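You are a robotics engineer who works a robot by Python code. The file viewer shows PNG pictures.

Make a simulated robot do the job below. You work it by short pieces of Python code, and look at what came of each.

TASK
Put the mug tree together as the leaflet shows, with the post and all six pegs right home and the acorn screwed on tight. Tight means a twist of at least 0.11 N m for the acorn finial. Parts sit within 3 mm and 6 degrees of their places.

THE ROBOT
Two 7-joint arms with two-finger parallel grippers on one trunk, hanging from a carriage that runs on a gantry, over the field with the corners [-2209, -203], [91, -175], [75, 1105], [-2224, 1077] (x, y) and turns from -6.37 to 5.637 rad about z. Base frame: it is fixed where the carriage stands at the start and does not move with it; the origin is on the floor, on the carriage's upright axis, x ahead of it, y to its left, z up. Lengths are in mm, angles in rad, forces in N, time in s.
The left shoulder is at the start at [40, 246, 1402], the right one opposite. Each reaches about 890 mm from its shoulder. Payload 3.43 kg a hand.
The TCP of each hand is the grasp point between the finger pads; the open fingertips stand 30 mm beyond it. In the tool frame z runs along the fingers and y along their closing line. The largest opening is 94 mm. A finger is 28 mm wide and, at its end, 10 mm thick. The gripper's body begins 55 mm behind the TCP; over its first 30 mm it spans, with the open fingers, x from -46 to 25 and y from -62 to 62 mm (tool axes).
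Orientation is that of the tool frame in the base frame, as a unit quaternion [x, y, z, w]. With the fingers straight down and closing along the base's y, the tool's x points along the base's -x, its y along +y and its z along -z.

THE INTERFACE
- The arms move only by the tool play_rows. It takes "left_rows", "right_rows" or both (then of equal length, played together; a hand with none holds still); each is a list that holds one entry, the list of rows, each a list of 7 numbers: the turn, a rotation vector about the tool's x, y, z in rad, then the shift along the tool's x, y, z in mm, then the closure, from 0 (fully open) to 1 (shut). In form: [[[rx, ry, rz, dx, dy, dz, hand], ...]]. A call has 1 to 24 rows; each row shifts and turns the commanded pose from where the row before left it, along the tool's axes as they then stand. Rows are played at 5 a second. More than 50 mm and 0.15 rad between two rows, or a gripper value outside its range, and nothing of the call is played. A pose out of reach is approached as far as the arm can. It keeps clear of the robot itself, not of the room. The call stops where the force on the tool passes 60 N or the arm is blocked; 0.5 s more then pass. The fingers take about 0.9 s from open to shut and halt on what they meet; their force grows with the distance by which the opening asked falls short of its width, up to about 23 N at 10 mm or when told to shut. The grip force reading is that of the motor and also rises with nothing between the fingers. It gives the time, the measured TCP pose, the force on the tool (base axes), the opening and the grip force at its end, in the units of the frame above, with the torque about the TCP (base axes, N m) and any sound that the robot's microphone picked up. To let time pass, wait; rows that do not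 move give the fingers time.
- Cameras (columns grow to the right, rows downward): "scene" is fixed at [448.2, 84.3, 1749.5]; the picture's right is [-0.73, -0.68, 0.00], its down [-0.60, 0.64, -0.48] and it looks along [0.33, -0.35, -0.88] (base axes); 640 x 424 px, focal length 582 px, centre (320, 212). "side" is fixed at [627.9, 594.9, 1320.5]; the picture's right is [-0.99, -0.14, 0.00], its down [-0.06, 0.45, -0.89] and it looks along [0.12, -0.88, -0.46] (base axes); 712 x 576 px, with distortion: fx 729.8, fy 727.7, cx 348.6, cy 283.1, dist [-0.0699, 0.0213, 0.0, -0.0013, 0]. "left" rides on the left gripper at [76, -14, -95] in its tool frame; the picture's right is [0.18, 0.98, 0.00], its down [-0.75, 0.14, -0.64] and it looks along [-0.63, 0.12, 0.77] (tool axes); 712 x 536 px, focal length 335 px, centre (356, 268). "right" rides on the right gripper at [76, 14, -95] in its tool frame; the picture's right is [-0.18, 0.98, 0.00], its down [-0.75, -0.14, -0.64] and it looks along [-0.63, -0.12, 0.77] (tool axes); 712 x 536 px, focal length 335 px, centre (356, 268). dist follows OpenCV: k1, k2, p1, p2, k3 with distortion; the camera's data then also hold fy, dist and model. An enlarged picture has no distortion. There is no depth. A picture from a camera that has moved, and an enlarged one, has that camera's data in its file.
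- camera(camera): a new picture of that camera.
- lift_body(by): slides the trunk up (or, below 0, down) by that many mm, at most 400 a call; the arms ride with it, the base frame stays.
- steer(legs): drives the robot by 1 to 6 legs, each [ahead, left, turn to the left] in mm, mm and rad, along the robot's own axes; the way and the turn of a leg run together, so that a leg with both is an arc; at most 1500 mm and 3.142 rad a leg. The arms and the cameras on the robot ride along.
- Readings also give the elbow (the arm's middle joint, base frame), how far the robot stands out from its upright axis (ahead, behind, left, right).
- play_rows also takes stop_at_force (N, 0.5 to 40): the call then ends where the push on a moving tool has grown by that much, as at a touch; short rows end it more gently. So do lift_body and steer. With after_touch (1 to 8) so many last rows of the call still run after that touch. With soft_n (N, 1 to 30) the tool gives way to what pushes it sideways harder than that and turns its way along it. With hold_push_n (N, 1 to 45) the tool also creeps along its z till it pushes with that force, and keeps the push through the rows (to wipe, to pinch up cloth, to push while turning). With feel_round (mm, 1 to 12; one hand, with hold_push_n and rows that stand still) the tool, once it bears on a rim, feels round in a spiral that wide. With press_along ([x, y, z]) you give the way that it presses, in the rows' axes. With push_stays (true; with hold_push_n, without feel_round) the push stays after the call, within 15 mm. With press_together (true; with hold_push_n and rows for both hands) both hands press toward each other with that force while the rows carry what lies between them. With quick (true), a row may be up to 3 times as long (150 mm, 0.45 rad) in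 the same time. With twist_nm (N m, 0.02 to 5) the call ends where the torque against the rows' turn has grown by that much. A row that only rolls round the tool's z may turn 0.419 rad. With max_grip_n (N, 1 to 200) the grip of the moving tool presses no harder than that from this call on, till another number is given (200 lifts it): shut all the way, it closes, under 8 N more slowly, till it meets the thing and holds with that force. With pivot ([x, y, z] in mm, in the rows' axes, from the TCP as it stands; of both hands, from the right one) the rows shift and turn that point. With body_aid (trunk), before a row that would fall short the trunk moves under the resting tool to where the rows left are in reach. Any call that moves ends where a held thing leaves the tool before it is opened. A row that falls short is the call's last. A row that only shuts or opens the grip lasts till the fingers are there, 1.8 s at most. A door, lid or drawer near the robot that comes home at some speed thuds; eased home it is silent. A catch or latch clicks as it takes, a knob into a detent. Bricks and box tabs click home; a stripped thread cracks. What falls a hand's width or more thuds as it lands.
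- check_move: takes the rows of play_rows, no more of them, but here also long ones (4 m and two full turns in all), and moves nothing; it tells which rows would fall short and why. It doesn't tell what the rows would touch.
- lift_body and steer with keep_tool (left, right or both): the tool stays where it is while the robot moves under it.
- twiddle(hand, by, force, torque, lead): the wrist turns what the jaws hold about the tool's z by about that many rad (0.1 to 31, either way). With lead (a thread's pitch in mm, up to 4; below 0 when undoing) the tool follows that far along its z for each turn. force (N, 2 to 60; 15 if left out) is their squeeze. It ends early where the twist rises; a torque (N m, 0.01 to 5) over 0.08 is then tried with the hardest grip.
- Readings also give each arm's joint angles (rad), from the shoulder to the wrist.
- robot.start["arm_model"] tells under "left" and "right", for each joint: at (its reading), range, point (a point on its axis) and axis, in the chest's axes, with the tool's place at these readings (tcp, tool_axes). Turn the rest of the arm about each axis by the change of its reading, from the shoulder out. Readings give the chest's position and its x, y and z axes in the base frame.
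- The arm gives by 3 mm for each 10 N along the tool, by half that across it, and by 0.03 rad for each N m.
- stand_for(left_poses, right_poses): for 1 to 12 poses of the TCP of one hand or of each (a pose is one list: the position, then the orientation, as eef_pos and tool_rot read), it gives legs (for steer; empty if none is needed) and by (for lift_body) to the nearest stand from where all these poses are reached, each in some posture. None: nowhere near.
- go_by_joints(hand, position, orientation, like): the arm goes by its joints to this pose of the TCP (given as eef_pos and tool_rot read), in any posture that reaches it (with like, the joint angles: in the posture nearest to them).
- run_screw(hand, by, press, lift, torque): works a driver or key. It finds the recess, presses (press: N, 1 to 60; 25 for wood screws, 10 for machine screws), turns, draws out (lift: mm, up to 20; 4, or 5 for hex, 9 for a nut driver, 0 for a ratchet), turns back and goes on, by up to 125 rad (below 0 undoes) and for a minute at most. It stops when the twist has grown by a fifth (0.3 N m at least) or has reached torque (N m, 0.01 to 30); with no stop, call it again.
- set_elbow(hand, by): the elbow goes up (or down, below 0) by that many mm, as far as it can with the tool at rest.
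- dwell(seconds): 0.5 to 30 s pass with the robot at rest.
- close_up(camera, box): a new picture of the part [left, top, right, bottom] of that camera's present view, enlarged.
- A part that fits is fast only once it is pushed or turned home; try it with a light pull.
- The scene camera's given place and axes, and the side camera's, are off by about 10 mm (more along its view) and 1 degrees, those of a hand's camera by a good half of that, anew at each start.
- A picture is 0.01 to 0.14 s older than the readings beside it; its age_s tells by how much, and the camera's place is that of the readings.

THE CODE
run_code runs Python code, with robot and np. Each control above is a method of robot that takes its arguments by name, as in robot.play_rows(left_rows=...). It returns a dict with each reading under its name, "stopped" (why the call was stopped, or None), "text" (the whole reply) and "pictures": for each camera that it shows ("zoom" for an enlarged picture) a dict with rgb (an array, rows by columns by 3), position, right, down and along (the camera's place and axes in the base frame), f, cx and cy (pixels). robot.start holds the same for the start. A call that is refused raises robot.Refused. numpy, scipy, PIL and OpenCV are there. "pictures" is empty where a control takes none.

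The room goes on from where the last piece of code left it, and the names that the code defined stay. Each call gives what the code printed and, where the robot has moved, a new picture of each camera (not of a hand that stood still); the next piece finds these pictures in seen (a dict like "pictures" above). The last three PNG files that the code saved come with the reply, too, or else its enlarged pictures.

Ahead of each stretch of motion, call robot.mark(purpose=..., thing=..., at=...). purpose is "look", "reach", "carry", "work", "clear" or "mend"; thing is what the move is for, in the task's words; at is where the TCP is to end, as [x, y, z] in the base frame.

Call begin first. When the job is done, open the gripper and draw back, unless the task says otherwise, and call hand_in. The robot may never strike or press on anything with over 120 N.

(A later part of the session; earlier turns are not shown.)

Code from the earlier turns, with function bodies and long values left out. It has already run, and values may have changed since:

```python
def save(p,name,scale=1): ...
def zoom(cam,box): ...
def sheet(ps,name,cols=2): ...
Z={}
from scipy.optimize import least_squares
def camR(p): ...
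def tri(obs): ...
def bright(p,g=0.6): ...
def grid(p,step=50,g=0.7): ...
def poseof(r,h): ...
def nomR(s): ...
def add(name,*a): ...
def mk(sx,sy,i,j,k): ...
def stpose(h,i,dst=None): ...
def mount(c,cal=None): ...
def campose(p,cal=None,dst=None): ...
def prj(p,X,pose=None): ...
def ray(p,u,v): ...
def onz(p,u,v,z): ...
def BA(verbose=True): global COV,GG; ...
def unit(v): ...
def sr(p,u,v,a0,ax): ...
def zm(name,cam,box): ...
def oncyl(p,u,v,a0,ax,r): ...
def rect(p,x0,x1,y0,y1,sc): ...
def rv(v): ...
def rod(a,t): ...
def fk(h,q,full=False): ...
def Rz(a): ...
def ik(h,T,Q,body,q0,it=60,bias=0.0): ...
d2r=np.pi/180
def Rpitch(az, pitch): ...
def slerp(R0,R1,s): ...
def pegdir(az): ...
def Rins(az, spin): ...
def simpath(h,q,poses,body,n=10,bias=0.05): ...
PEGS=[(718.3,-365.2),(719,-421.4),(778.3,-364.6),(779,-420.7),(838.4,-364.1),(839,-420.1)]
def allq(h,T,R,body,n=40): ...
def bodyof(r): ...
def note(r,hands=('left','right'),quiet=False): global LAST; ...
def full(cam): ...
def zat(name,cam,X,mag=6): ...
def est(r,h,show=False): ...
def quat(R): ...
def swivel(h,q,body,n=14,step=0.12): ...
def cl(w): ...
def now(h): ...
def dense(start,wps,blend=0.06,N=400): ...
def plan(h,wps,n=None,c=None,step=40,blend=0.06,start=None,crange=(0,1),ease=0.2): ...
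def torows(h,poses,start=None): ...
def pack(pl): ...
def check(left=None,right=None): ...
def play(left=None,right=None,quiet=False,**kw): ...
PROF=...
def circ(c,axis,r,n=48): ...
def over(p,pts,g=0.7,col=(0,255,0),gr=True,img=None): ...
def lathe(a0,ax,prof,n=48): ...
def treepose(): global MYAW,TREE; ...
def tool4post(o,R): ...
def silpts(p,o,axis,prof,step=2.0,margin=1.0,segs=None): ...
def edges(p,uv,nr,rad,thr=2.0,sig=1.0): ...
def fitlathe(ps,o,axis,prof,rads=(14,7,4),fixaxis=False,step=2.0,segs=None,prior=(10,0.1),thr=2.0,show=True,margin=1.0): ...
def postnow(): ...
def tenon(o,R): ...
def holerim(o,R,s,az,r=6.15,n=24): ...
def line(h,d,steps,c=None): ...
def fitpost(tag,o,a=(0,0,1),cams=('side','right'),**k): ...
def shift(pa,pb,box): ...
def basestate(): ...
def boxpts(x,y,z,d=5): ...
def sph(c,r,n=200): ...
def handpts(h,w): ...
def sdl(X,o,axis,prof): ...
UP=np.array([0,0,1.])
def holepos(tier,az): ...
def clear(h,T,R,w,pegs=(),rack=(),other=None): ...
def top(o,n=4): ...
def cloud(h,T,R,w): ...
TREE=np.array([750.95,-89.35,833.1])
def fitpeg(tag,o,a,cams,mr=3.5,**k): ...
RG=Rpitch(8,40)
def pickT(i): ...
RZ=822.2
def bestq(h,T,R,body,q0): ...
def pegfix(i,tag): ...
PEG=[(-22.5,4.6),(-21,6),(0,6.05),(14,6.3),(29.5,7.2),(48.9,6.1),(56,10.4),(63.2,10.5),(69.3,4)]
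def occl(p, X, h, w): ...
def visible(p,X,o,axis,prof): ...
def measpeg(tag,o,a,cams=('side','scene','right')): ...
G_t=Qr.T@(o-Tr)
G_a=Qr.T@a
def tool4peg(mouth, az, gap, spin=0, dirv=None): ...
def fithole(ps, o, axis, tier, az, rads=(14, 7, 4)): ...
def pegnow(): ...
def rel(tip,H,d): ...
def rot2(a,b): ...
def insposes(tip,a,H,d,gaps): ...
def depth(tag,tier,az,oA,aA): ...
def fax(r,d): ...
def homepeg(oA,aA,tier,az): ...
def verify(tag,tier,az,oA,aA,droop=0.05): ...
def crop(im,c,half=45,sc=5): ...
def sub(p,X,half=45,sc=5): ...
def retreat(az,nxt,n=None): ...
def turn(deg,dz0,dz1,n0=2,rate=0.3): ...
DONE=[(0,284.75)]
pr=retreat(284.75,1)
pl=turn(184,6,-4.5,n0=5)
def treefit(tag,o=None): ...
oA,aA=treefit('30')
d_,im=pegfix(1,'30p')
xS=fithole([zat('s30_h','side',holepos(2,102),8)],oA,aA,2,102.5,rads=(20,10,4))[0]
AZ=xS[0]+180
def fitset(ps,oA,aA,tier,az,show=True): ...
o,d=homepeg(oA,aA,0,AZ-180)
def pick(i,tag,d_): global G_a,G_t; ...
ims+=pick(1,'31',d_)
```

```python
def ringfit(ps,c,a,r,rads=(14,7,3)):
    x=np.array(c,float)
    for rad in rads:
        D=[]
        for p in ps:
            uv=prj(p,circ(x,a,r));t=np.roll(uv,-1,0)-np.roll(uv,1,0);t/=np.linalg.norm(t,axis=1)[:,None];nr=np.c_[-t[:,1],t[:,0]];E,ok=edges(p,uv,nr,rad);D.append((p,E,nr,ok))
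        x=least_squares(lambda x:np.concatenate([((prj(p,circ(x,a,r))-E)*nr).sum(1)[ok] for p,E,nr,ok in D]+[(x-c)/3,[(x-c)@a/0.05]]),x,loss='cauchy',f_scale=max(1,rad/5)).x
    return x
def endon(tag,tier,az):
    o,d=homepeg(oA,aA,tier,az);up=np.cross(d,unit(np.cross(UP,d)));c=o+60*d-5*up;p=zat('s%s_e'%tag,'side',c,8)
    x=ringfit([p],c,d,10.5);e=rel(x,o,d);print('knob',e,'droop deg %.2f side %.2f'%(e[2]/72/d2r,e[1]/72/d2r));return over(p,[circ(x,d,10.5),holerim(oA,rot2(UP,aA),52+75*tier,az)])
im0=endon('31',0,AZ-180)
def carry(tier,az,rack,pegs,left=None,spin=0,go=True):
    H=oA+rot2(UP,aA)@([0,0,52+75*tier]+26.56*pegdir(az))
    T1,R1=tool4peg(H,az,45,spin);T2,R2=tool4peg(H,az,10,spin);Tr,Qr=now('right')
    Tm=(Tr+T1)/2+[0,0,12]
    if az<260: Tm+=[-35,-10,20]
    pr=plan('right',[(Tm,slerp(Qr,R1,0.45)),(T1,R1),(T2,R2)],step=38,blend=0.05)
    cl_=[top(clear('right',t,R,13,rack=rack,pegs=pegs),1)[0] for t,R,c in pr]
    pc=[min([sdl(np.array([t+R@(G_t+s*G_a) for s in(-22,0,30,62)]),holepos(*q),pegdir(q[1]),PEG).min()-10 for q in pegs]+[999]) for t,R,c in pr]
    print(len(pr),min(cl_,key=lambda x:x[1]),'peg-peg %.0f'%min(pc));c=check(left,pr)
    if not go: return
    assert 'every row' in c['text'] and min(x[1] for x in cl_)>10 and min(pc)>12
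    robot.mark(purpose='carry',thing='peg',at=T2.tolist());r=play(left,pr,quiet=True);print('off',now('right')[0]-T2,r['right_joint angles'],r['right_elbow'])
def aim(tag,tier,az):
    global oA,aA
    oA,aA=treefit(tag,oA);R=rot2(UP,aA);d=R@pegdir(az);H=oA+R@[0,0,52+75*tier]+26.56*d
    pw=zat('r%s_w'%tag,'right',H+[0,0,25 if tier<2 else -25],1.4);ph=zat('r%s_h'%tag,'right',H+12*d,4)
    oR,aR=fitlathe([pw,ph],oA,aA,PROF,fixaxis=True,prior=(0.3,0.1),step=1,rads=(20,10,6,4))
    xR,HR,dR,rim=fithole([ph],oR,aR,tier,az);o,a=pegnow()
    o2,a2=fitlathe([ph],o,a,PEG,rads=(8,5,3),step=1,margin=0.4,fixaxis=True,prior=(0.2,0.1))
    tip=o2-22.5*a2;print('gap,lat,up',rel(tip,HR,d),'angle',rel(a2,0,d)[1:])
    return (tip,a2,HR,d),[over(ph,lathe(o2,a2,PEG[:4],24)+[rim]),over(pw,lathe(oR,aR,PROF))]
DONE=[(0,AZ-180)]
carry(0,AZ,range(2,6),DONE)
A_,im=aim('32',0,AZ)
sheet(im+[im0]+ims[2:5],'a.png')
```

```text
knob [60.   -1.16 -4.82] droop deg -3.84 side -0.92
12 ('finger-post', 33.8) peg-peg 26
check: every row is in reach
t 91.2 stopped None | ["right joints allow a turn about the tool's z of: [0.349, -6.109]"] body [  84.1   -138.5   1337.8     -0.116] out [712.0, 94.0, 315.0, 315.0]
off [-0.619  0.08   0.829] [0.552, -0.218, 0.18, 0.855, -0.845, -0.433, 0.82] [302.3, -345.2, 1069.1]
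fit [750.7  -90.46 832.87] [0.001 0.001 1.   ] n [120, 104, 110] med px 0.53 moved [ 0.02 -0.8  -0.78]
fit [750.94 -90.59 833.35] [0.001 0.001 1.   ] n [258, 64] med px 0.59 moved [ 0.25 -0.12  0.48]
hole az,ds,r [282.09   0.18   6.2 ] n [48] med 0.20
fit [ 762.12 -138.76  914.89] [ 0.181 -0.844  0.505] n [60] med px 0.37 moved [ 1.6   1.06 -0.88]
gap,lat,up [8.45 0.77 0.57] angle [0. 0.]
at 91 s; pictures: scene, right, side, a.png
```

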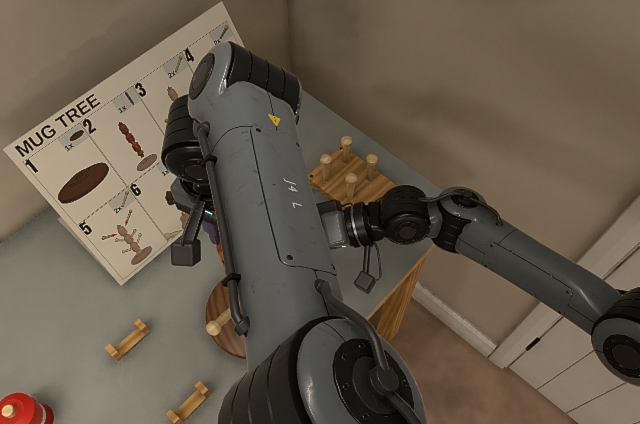

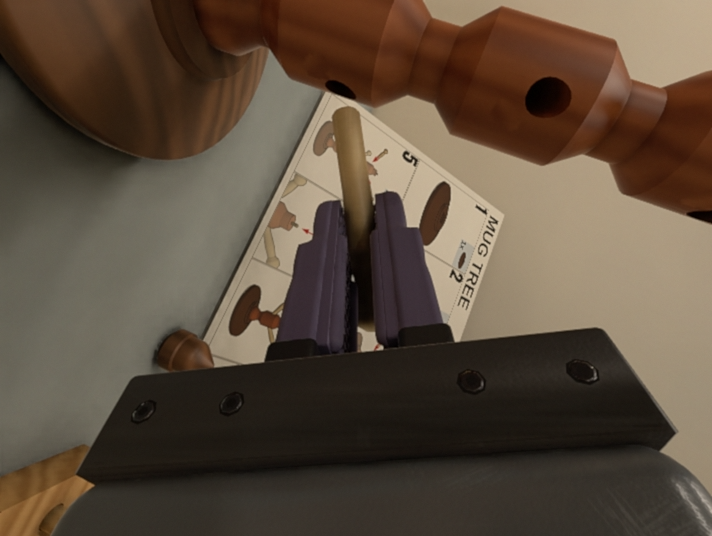

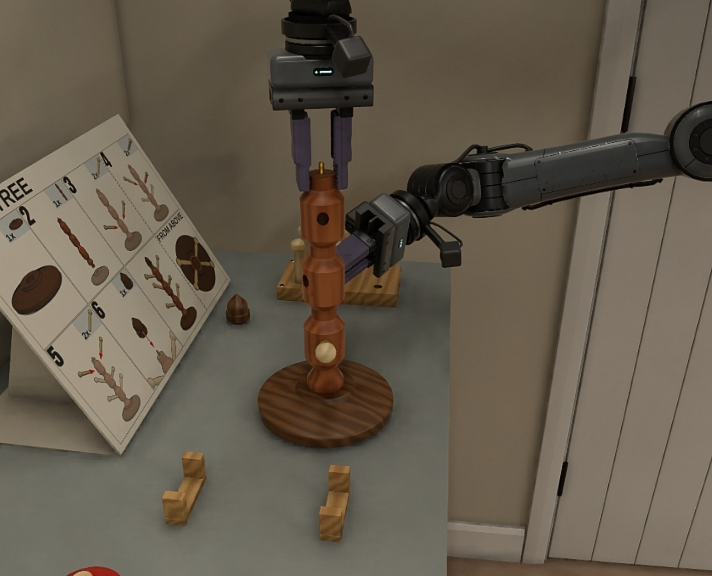

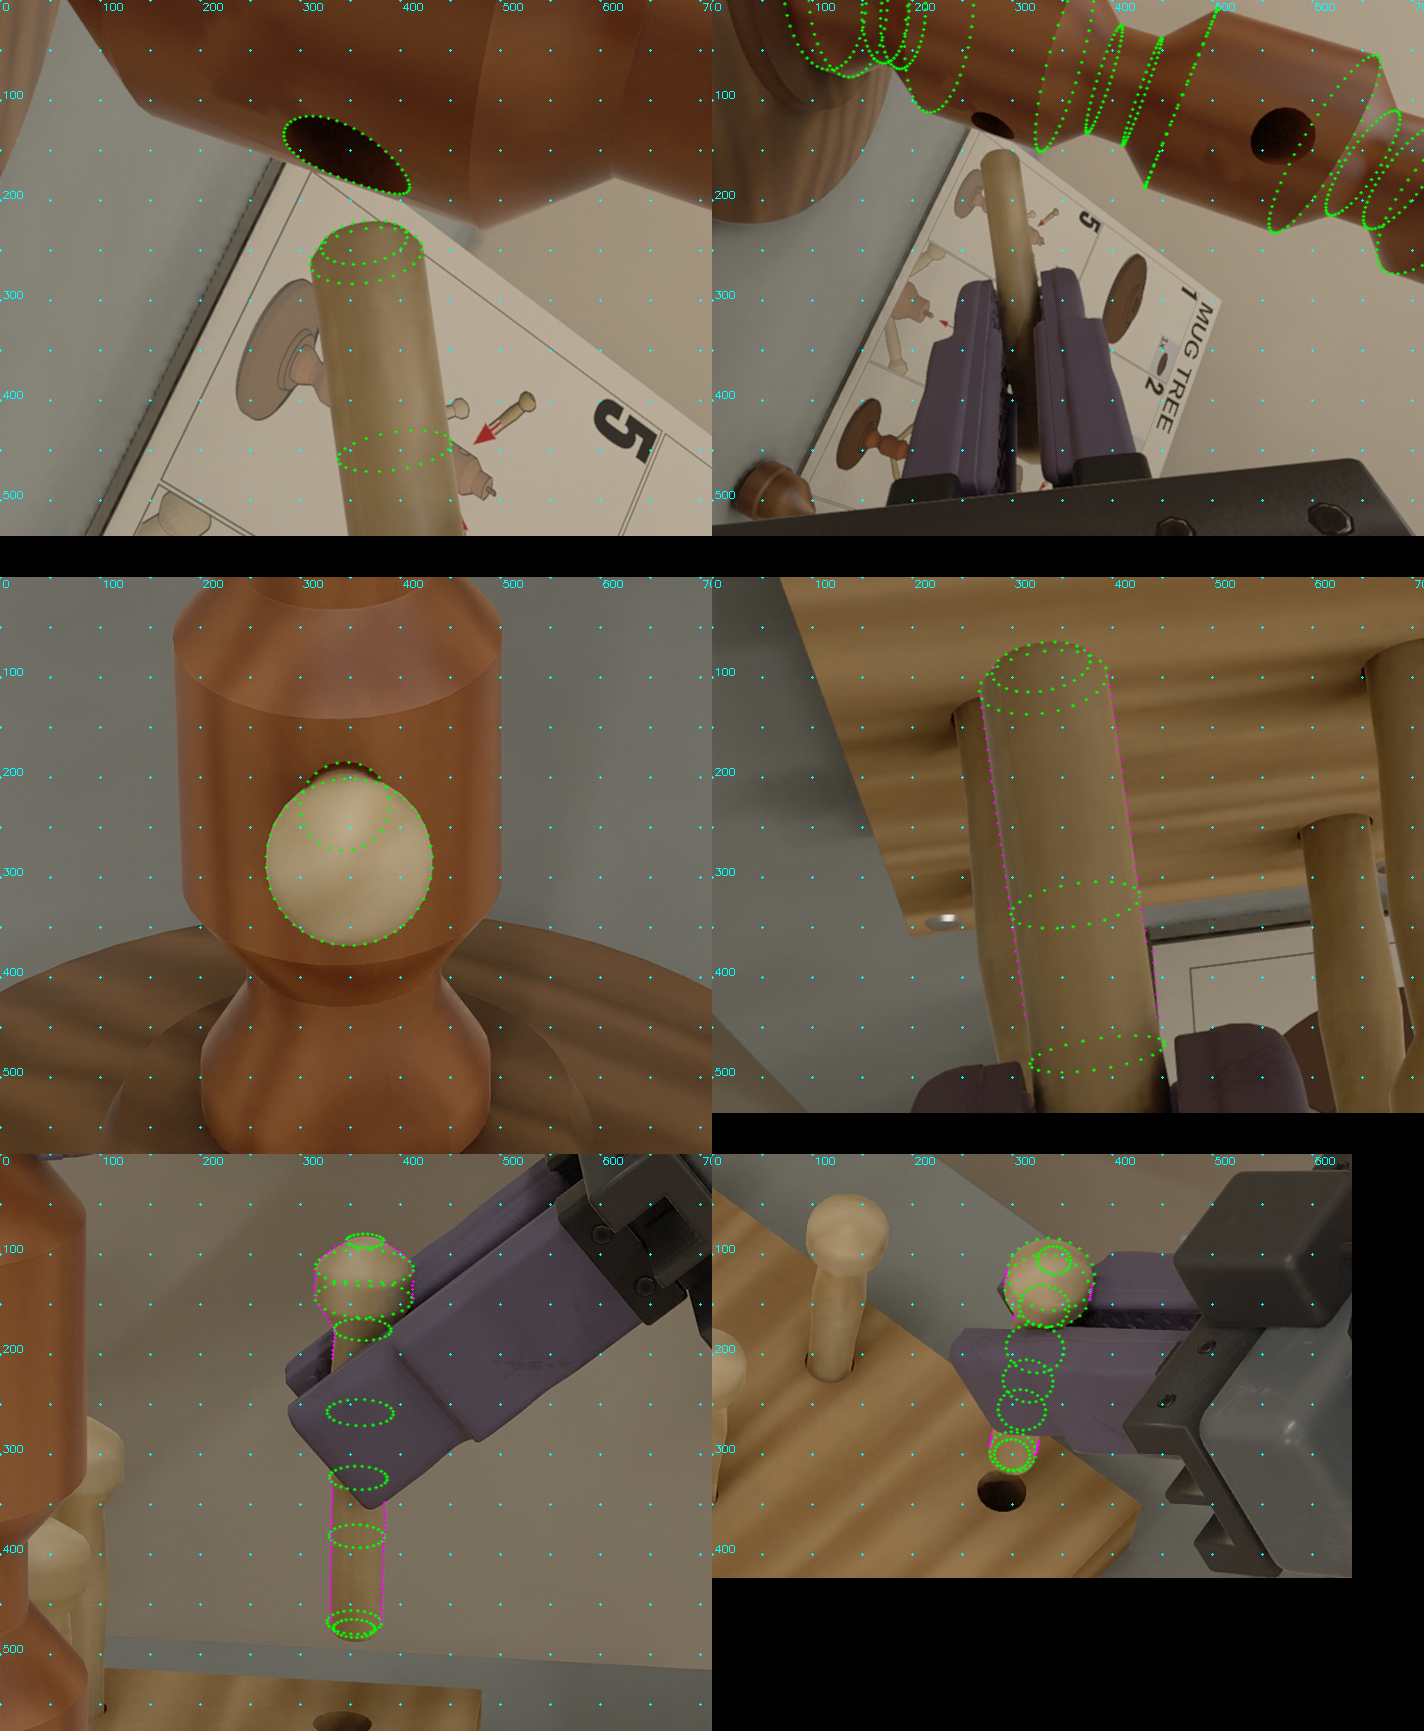

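```python
def temper(A_):
    tip,a2,HR,d=A_;o,a=pegnow();t0=o-22.5*a;v=unit(t0-campose(full('right'))[0]);return tip-0.55*((tip-t0)@v)*v,a2,HR,d
A_=temper(A_);d=A_[3];print(rel(A_[0],A_[2],d))
pr=insposes(*A_,[6,3.5,0.5,-3,-7,-11,-15,-18,-20,-23,-26,-29,-32,-34,-36,-36,-36,-36])
robot.mark(purpose='work',thing='peg',at=pr[8][0].tolist())
r=play(right=pr,stop_at_force=21,quiet=True);print('press',fax(r,d),r['right_ft_force'],r['left_ft_force'],depth('33',0,AZ,oA,aA))
sheet([grid(Z['r33_w'])],'a.png',cols=1)
```

```text
[ 8.96 -0.26  0.65]
t 94.9 stopped None | ["right joints allow a turn about the tool's z of: [0.175, -6.109]"] body [  85.    -139.5   1337.3     -0.116] out [713.0, 94.0, 315.0, 316.0]
press 17.43 [1.2, -14.5, 9.8] [-1.0, 5.4, 7.3] [-20.47   2.46  -0.89]
at 95 s; pictures: scene, right, side, a.png
```

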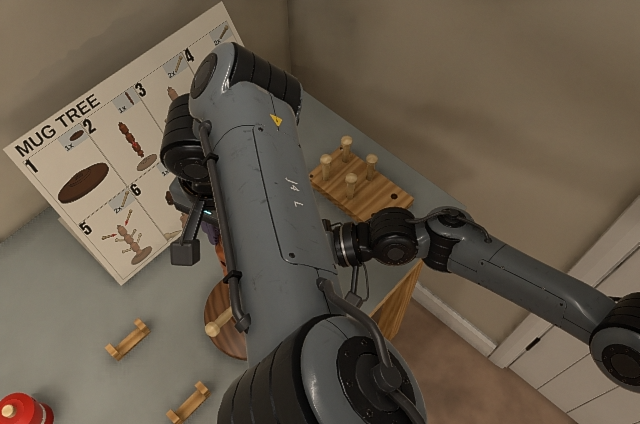

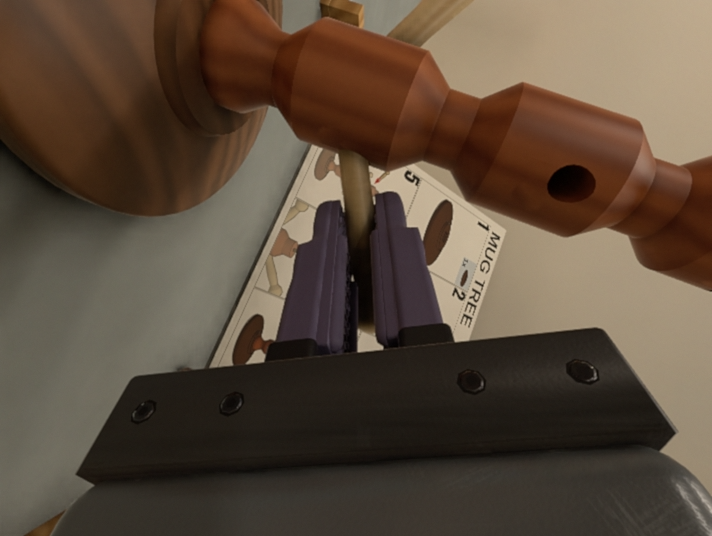

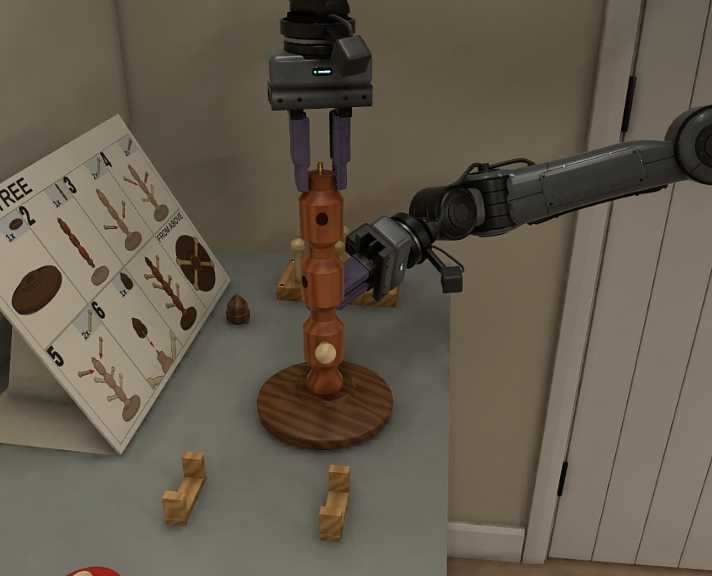

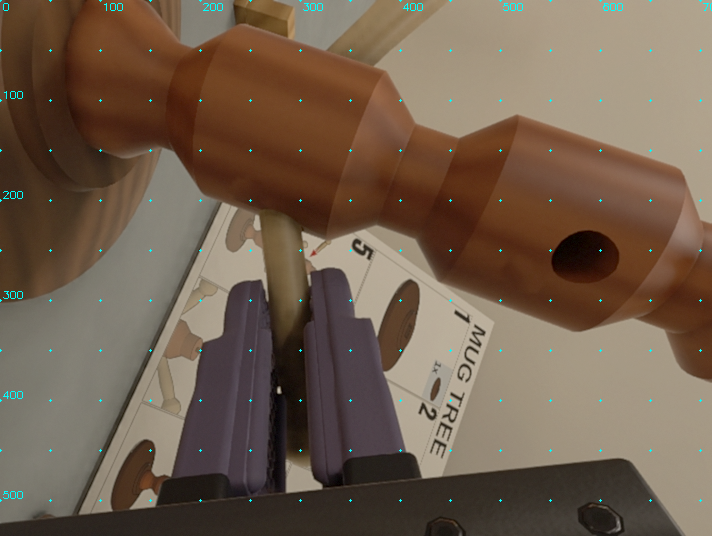

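```python
T,Q=now('right')
robot.mark(purpose='clear',thing='peg',at=T.tolist())
pr=line('right',d,[4,8,9.5])+[(T+9.5*d,Q,cl(31))]*2
r=play(right=pr,quiet=True);print(r['right_grip_width'],r['right_ft_force'],r['left_ft_force'],r['left_moment'],now('right')[0]-T)
oA,aA=treefit('34',oA+[0,3,0]);print(now('left')[0],oA+273*aA)
xS=fithole([zat('s34_h','side',holepos(2,102),8)],oA,aA,2,AZ-180,rads=(20,10,4))[0];AZ=xS[0]+180
sheet([verify('34',0,AZ,oA,aA),endon('34',0,AZ-180)],'a.png')
```

```text
t 96.6 stopped None | ["right joints allow a turn about the tool's z of: [0.349, -6.109]"] body [  84.3   -137.2   1335.6     -0.116] out [712.0, 94.0, 316.0, 315.0]
30.7 [-0.5, -0.9, -0.5] [-1.1, 1.9, 7.1] [0.08, -0.01, -0.06] [-2.977  3.351 -1.465]
fit [750.79 -86.62 833.29] [ 0.002 -0.005  1.   ] n [120, 108, 112] med px 0.52 moved [0.09 0.85 0.42]
[ 751.253  -87.604 1104.784] [ 751.237  -87.959 1106.283]
hole az,ds,r [101.9    0.29   6.2 ] n [48] med 0.11
peg vs home: out 1.42 mm, up at mouth -0.73 mm, angle -3.43 deg n 181 med 0.94
knob [60.   -0.65 -4.37] droop deg -3.48 side -0.52
at 97 s; pictures: scene, right, side, a.png
```

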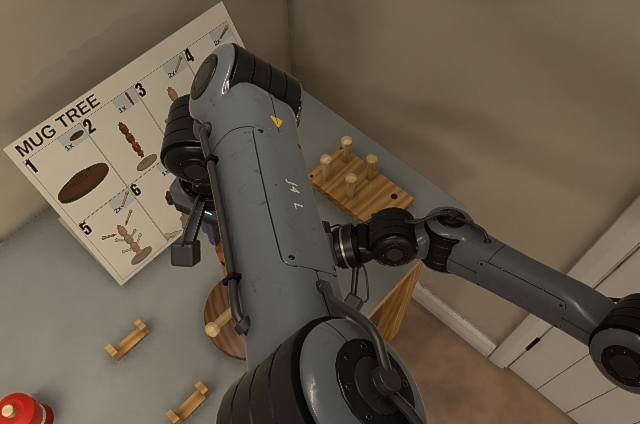

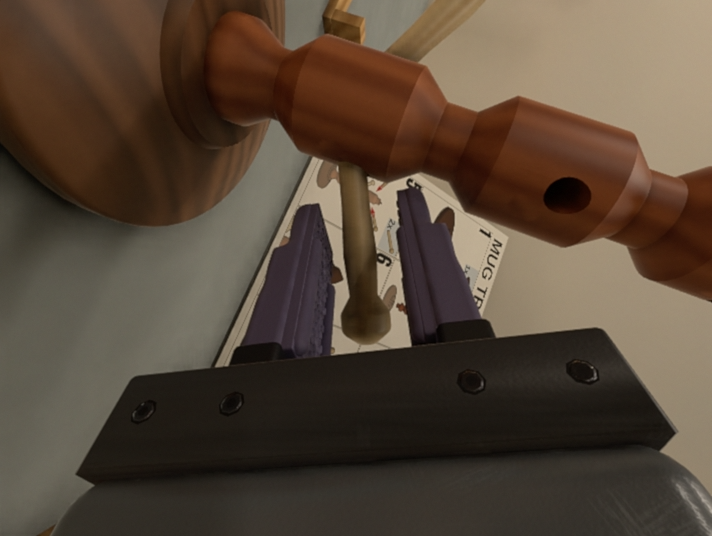

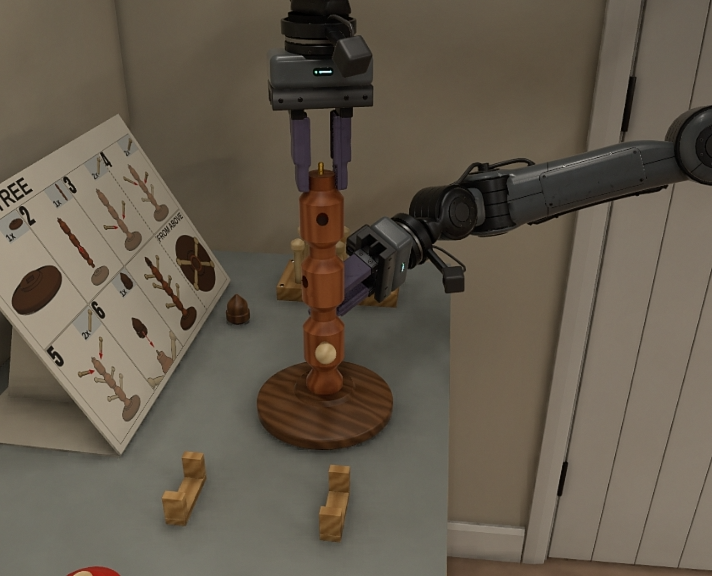

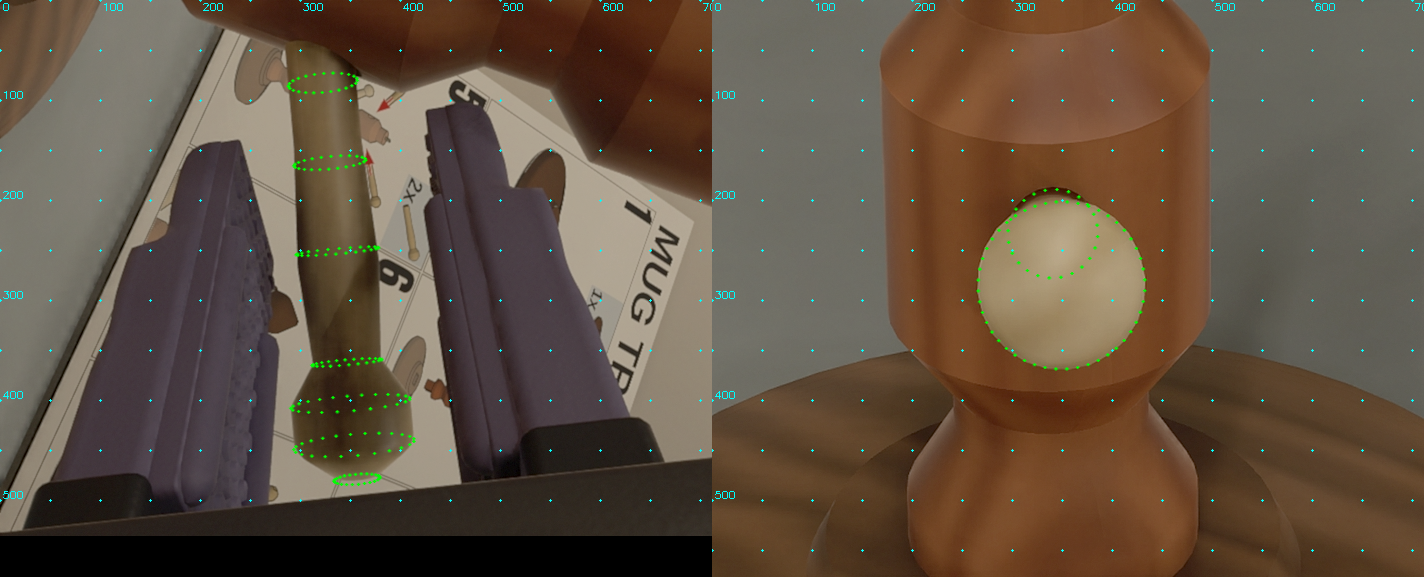

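```python
TREE=oA.copy()
for i in range(2,6): PEGS[i]=tuple(np.array(PEGS[i%2])+(i//2)*np.array([60,0.7]))
print(PEGS)
DONE=[(0,AZ),(0,AZ-180)]
def dry(i,tier,az,azfrom):
    pr=retreat(azfrom,i)[1::2];T1,R1=tool4peg(holepos(tier,az),az,45);T2,_=tool4peg(holepos(tier,az),az,-28);Tg=pickT(i);Tr=Tg+[0,0,48]
    Tm=(Tr+T1)/2+[0,0,12]+(np.array([-35,-10,20]) if az<260 else 0)
    print(tier,az,end=' ');check(None,pr+[(Tg,RG,1),(Tr,RG,1),(Tm,slerp(RG,R1,.45),1),(T1,R1,1),(T2,R1,1)])
for tier,az in [(1,AZ-60),(1,235),(2,222),(2,235),(1,285),(2,285)]: dry(2,tier,az,AZ)
pr=retreat(AZ,2);print(len(pr),[top(clear('right',t,R,31,pegs=DONE,rack=range(2,6)),1)[0] for t,R,c in pr])
```

```text
[(np.float64(718.2257198574433), np.float64(-364.87631043067285)), (np.float64(719.0309881884264), np.float64(-420.9064733231879)), (np.float64(778.2257198574433), np.float64(-364.17631043067286)), (np.float64(779.0309881884264), np.float64(-420.20647332318794)), (np.float64(838.2257198574433), np.float64(-363.47631043067287)), (np.float64(839.0309881884264), np.float64(-419.50647332318795))]
1 221.90139959134967 check: every row is in reach
1 235 check: every row is in reach
2 222 check: every row is in reach
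2 235 check: every row is in reach
1 285 check: every row is in reach
2 285 check: every row is in reach
13 [('finger-peg0@281', 7.1), ('finger-peg0@281', 12.9), ('finger-peg0@281', 17.7), ('finger-peg0@281', 22.6), ('finger-peg0@281', 32.9), ('finger-peg0@281', 46.6), ('finger-peg0@281', 62.5), ('finger-rackpeg2', 75.8), ('finger-rackpeg2', 50.7), ('finger-rackpeg2', 31.7), ('finger-rackpeg2', 24.9), ('finger-rackpeg2', 14.8), ('finger-rackpeg2', 10.4)]
at 97 s; pictures: scene, side
```

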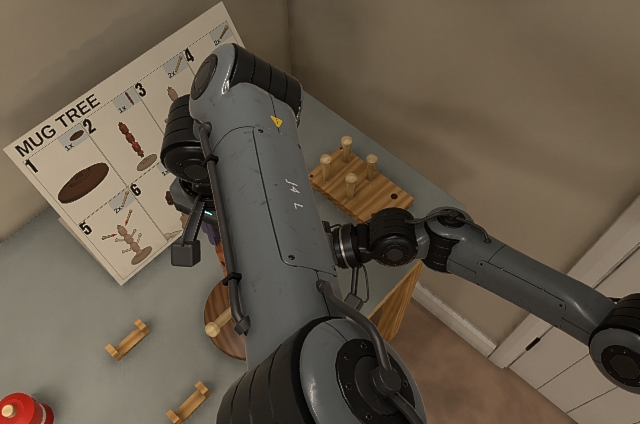

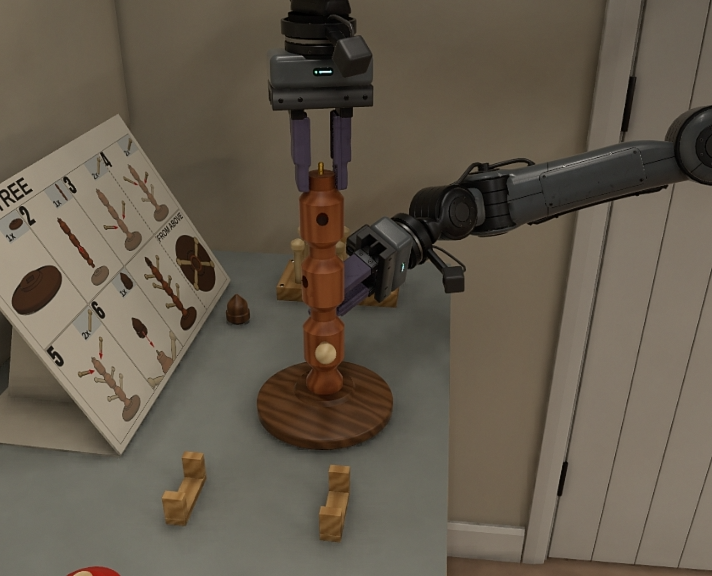

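```python
def retreat(az,nxt,n=None):
    T,Q=now('right');d=pegdir(az);lat=unit(np.cross(UP,d));T1=T-50*lat+10*d
    Tp=pickT(nxt)-40*RG[:,2]
    Tm=(T1+Tp)/2+[-22,0,0];Tm[2]=max(Tm[2],Tp[2]+48)
    if az<260: Tm+=[-25,-15,10]
    return plan('right',[(T1,Q),(Tm,slerp(Q,RG,0.6)),(Tp-20*RG[:,2]+[0,0,8],RG),(Tp,RG)],n=n,step=38,blend=0.045)
def fetch(az,i,tag,left=None):
    pr=retreat(az,i);cl_=[top(clear('right',t,R,31,pegs=DONE,rack=range(i,6)),1)[0][1] for t,R,c in pr];print(cl_);c=check(left,pr)
    assert 'every row' in c['text'] and min(cl_)>5
    robot.mark(purpose='reach',thing='peg',at=pickT(i).tolist());r=play(left,pr,quiet=True);print(r['left_ft_force'],r['left_moment'],r['right_elbow'])
    assert r['stopped'] is None
    d_,im=pegfix(i,tag+'p')
    return [im]+pick(i,tag,d_)
ims=fetch(AZ,2,'35')
sheet(ims,'a.png')
```

```text
[7.1, 13.1, 24.7, 28.8, 36.1, 46.6, 60.0, 75.1, 73.6, 49.8, 33.1, 25.4, 14.8, 10.4]
check: every row is in reach
t 99.8 stopped None | ["right joints allow a turn about the tool's z of: [1.222, -5.236]"] body [  84.3   -137.2   1335.8     -0.116] out [712.0, 94.0, 316.0, 377.0]
[-0.8, 1.6, 7.4] [0.12, -0.01, -0.08] [236.0, -462.8, 1036.4]
fit [ 780.87 -362.75  823.24] [-0.  0.  1.] n [117] med px 0.68 moved [2.64 1.42 1.04]
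peg offset used [0.789 1.293 1.508]
t 101.9 stopped None | ["right joints allow a turn about the tool's z of: [1.396, -5.236]"] body [  84.3   -137.1   1335.8     -0.116] out [736.0, 94.0, 316.0, 358.0]
grip 12.4 22.8 [-0.6, 1.9, -0.9] [ 0.343 -1.926  0.13 ]
t 103.1 stopped None | ["right joints allow a turn about the tool's z of: [1.222, -5.411]"] body [  84.3   -137.2   1335.8     -0.116] out [733.0, 94.0, 316.0, 363.0]
fit [ 774.71 -361.14  868.62] [ 0.004 -0.009  1.   ] n [63, 50, 25] med px 0.48 moved [-0.93 -1.08  0.9 ]
in tool [23.554 -0.123 38.204] [-0.768 -0.01  -0.641] q [0.454, 0.171, -0.367, 1.253, -0.246, -0.726, 0.41] [262.6, -456.1, 1048.3]
at 103 s; pictures: scene, right, side, a.png
```

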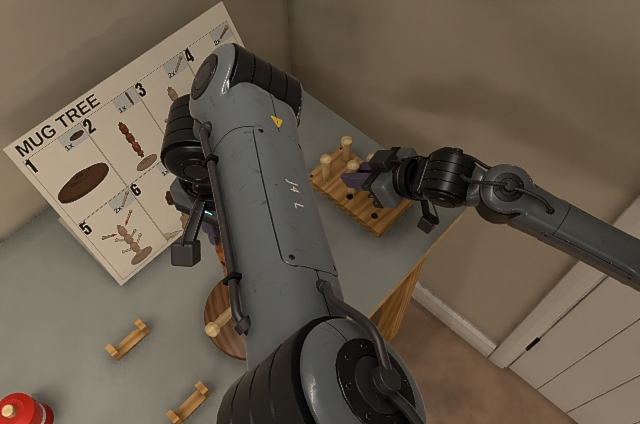

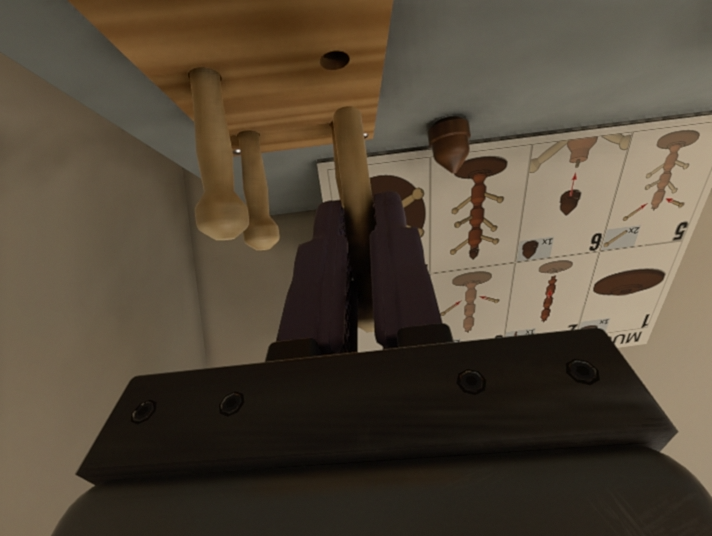

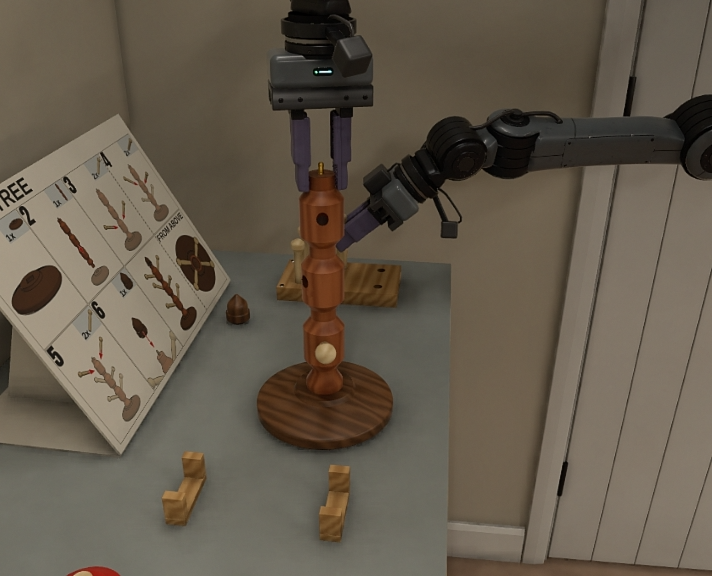

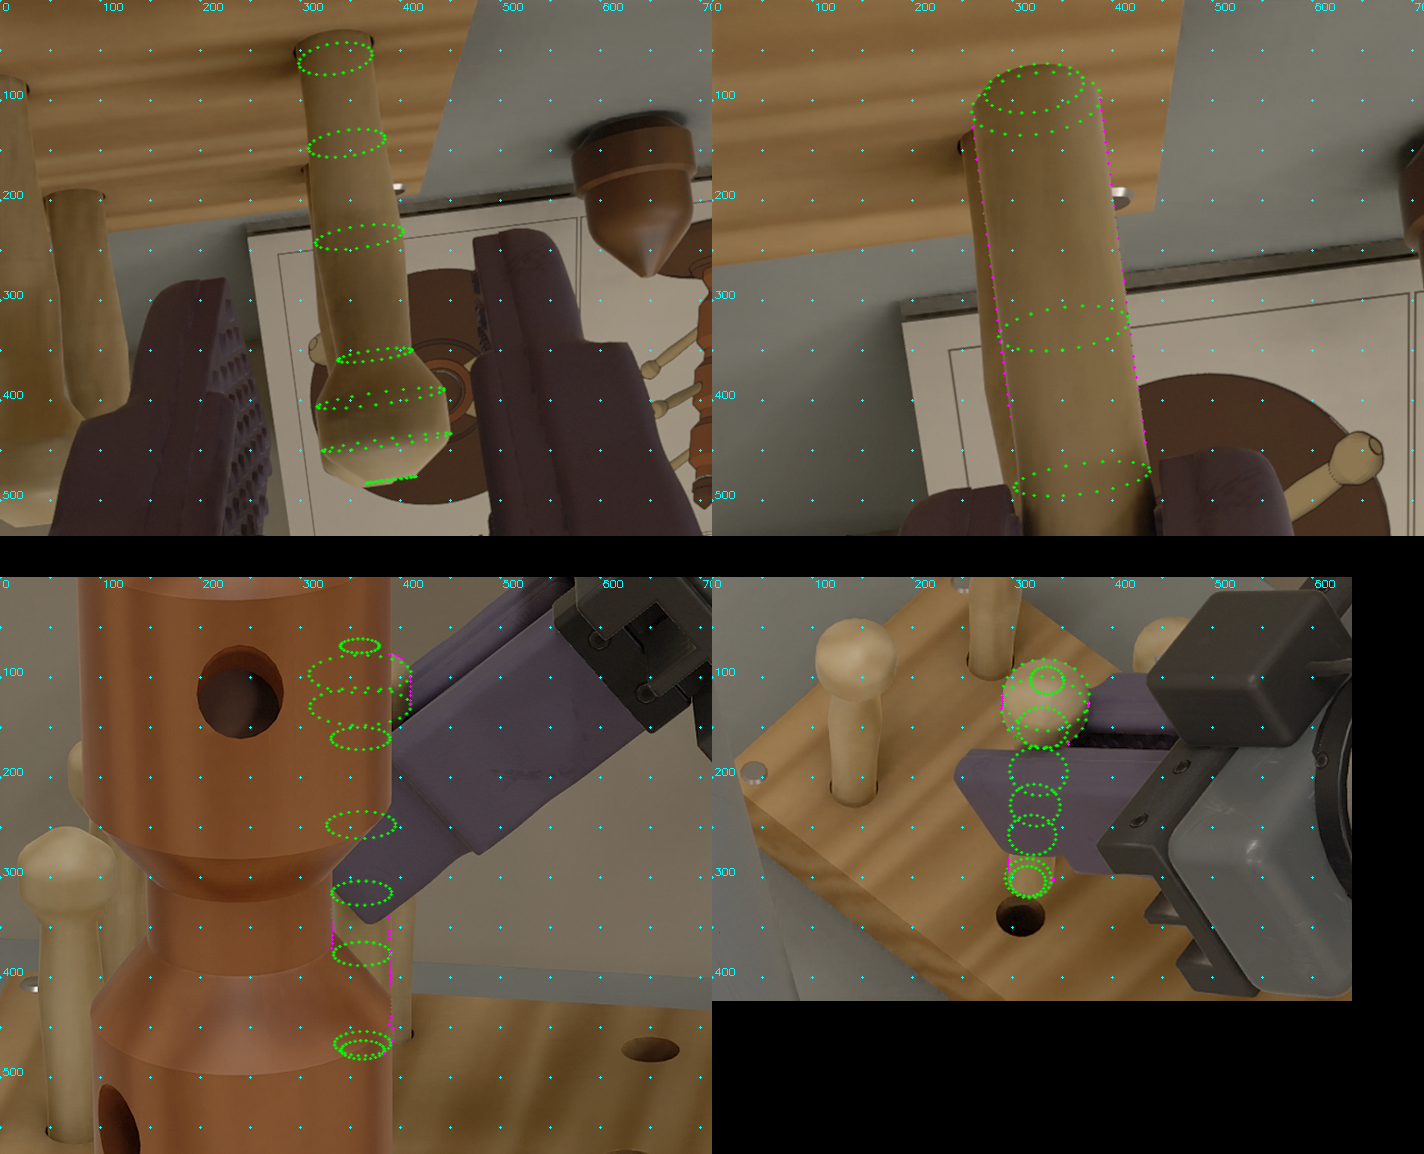

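```python
az=AZ-60
carry(1,az,range(3,6),DONE)
A_,im=aim('36',1,az)
A_=temper(A_);d=A_[3];print('used',rel(A_[0],A_[2],d))
o,a=pegnow();p=zat('s36_p','side',o,6);o3,a3=fitlathe([p],o,a,PEG,rads=(12,6,3),step=1,margin=0.4,prior=(0.3,0.005))
Hs=homepeg(oA,aA,1,az)[0]-2.5*d;print('side',rel(o3-22.5*a3,Hs,d))
sheet(im+[over(p,lathe(o3,a3,PEG,24))],'a.png')
```

```text
15 ('finger-post', 33.2) peg-peg 59
check: every row is in reach
t 107.2 stopped None | ["right joints allow a turn about the tool's z of: [0.0, -6.283]"] body [  84.5   -137.3   1337.3     -0.116] out [712.0, 94.0, 316.0, 313.0]
off [0.166 0.477 0.833] [0.473, -0.183, -1.108, 1.285, 1.182, -0.681, 1.19] [266.6, -320.6, 1051.9]
fit [750.72 -85.97 833.7 ] [ 0.004 -0.009  1.   ] n [115, 101, 112] med px 0.56 moved [-0.06  0.64  0.42]
fit [751.19 -86.56 832.64] [ 0.004 -0.009  1.   ] n [258, 62] med px 0.97 moved [ 0.47 -0.59 -1.07]
hole az,ds,r [222.64   0.53   6.2 ] n [48] med 0.39
fit [ 713.27 -121.22  990.46] [-0.646 -0.576  0.501] n [49] med px 0.52 moved [ 0.1  -0.1  -0.16]
gap,lat,up [10.18 -1.09  0.9 ] angle [-0.01  0.  ]
used [10.22 -1.18  0.91]
fit [ 713.95 -121.22  990.71] [-0.638 -0.579  0.508] n [86] med px 0.33 moved [ 0.77 -0.1   0.09]
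side [9.64 0.22 0.68]
at 107 s; pictures: scene, right, side, a.png
```

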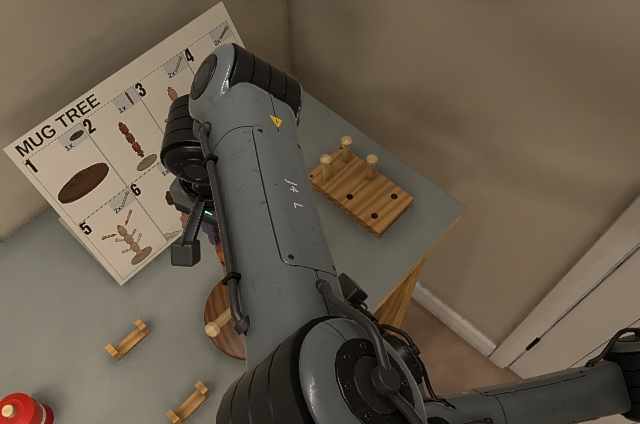

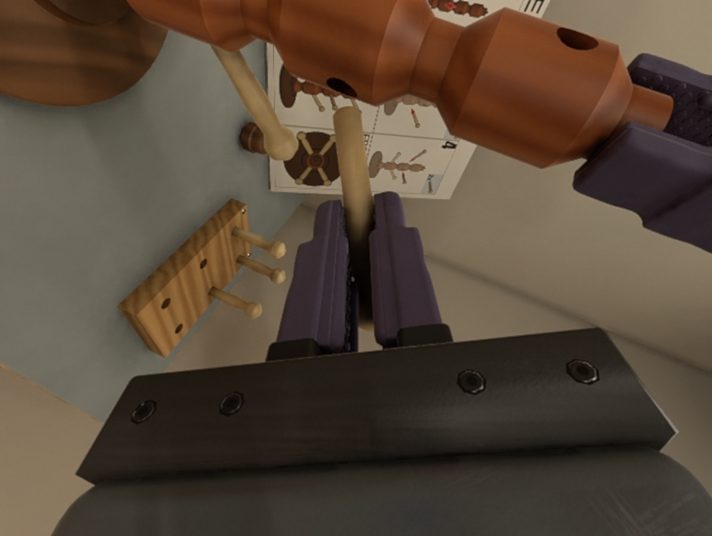

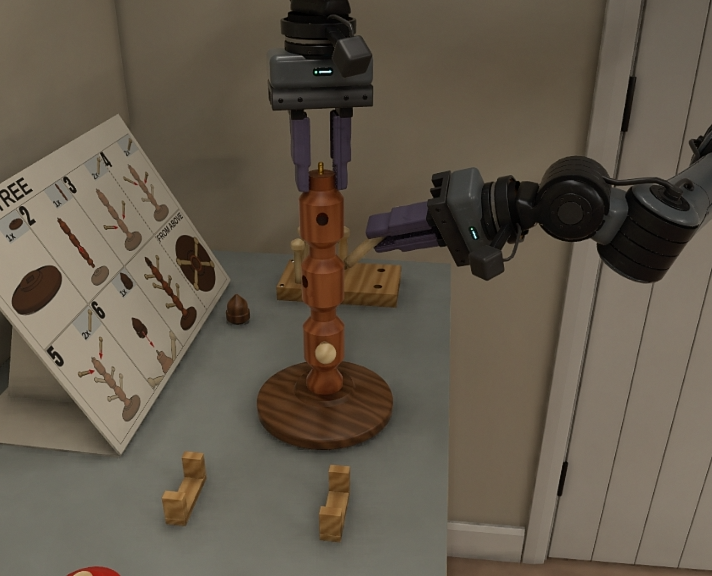

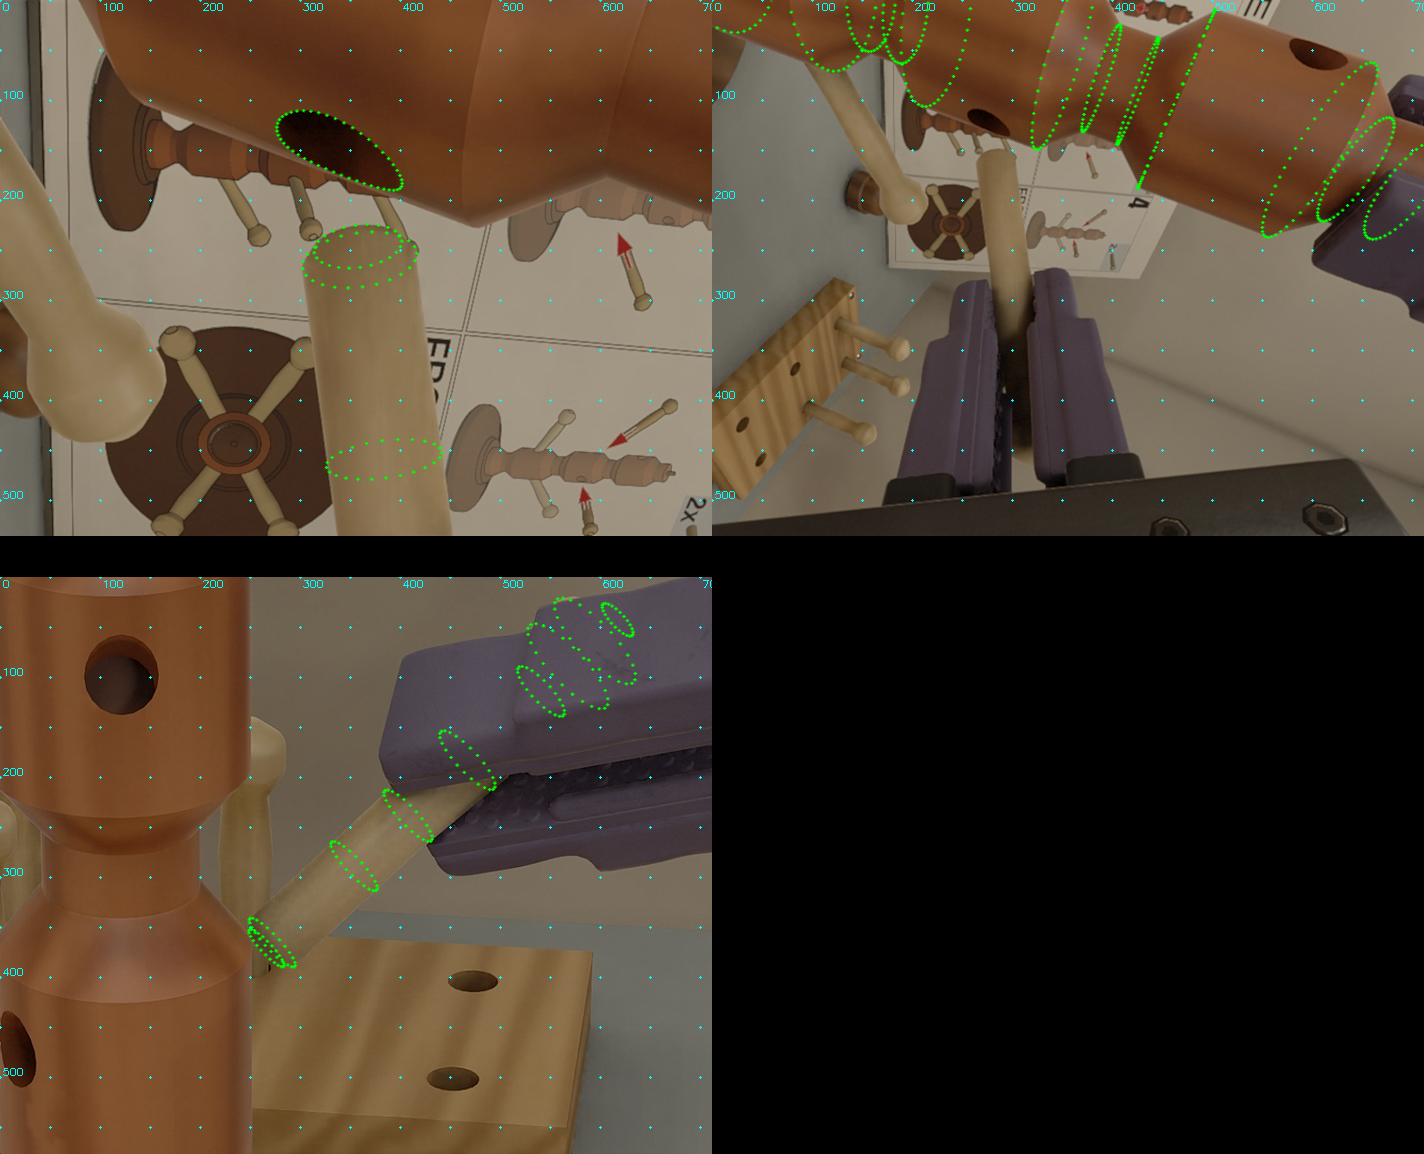

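```python
def insert(tag,tier,az,A_,dl=0.0,w=31):
    tip,a2,HR,d=A_;lat=unit(np.cross(UP,d));up=np.cross(d,lat)
    pr=insposes(tip+dl*lat,a2,HR,d,[7,4,1,-3,-7,-11,-15,-18,-21,-24,-27,-27,-27])
    assert 'every row' in check(None,pr)['text']
    robot.mark(purpose='work',thing='peg',at=pr[8][0].tolist())
    r=play(right=pr,stop_at_force=13,quiet=True);dep=depth(tag,tier,az,oA,aA);F=fax(r,d);print('press',F,r['right_ft_force'],r['left_ft_force'],dep)
    assert dep[0]<-18.8 and r['stopped'] is None
    T,Q=now('right');o,a=pegnow();c=o-12*a;Rr=rot2(d,unit(d-0.045*up));back=float(np.clip(27-20-2.5,0,6))
    pr=[(c+slerp(np.eye(3),Rr,f)@(T-c)+back*f*d,slerp(np.eye(3),Rr,f)@Q,1.0) for f in(0.5,1)];pr+=[(pr[-1][0],pr[-1][1],cl(w))]*2
    robot.mark(purpose='clear',thing='peg',at=pr[-1][0].tolist())
    r=play(right=pr,quiet=True);print(r['right_grip_width'],r['right_ft_force'],r['left_ft_force'])
    return verify(tag+'v',tier,az,oA,aA)
im=insert('37',1,az,A_,dl=0.5)
DONE.append((1,az))
sheet([im],'a.png',cols=1)
```

```text
check: every row is in reach
t 110.0 stopped stopped in row 12 (right hand): the force on the tool changed by as much as was asked; the commanded pose now lies on the row's line, as far along as the tool got | ["right joints allow a turn about the tool's z of: [0.0, -6.283]", "stopped in row 12 (right hand): the force on the tool changed by as much as was asked; the commanded pose now lies on the row's line, as far along as the tool got"] body [  84.    -138.3   1336.2     -0.116] out [713.0, 94.0, 315.0, 315.0]
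press 0.72 [-0.2, -0.5, 0.6] [0.4, 0.9, -3.0] [-19.2   -0.31  -0.2 ]
Traceback (most recent call last):
  File "code61", line 14, in <module>
    im=insert('37',1,az,A_,dl=0.5)
  File "code61", line 8, in insert
    assert dep[0]<-18.8 and r['stopped'] is None
           ^^^^^^^^^^^^^^^^^^^^^^^^^^^^^^^^^^^^^
AssertionError
at 110 s; pictures: scene, right, side, 453_zoom.png
```

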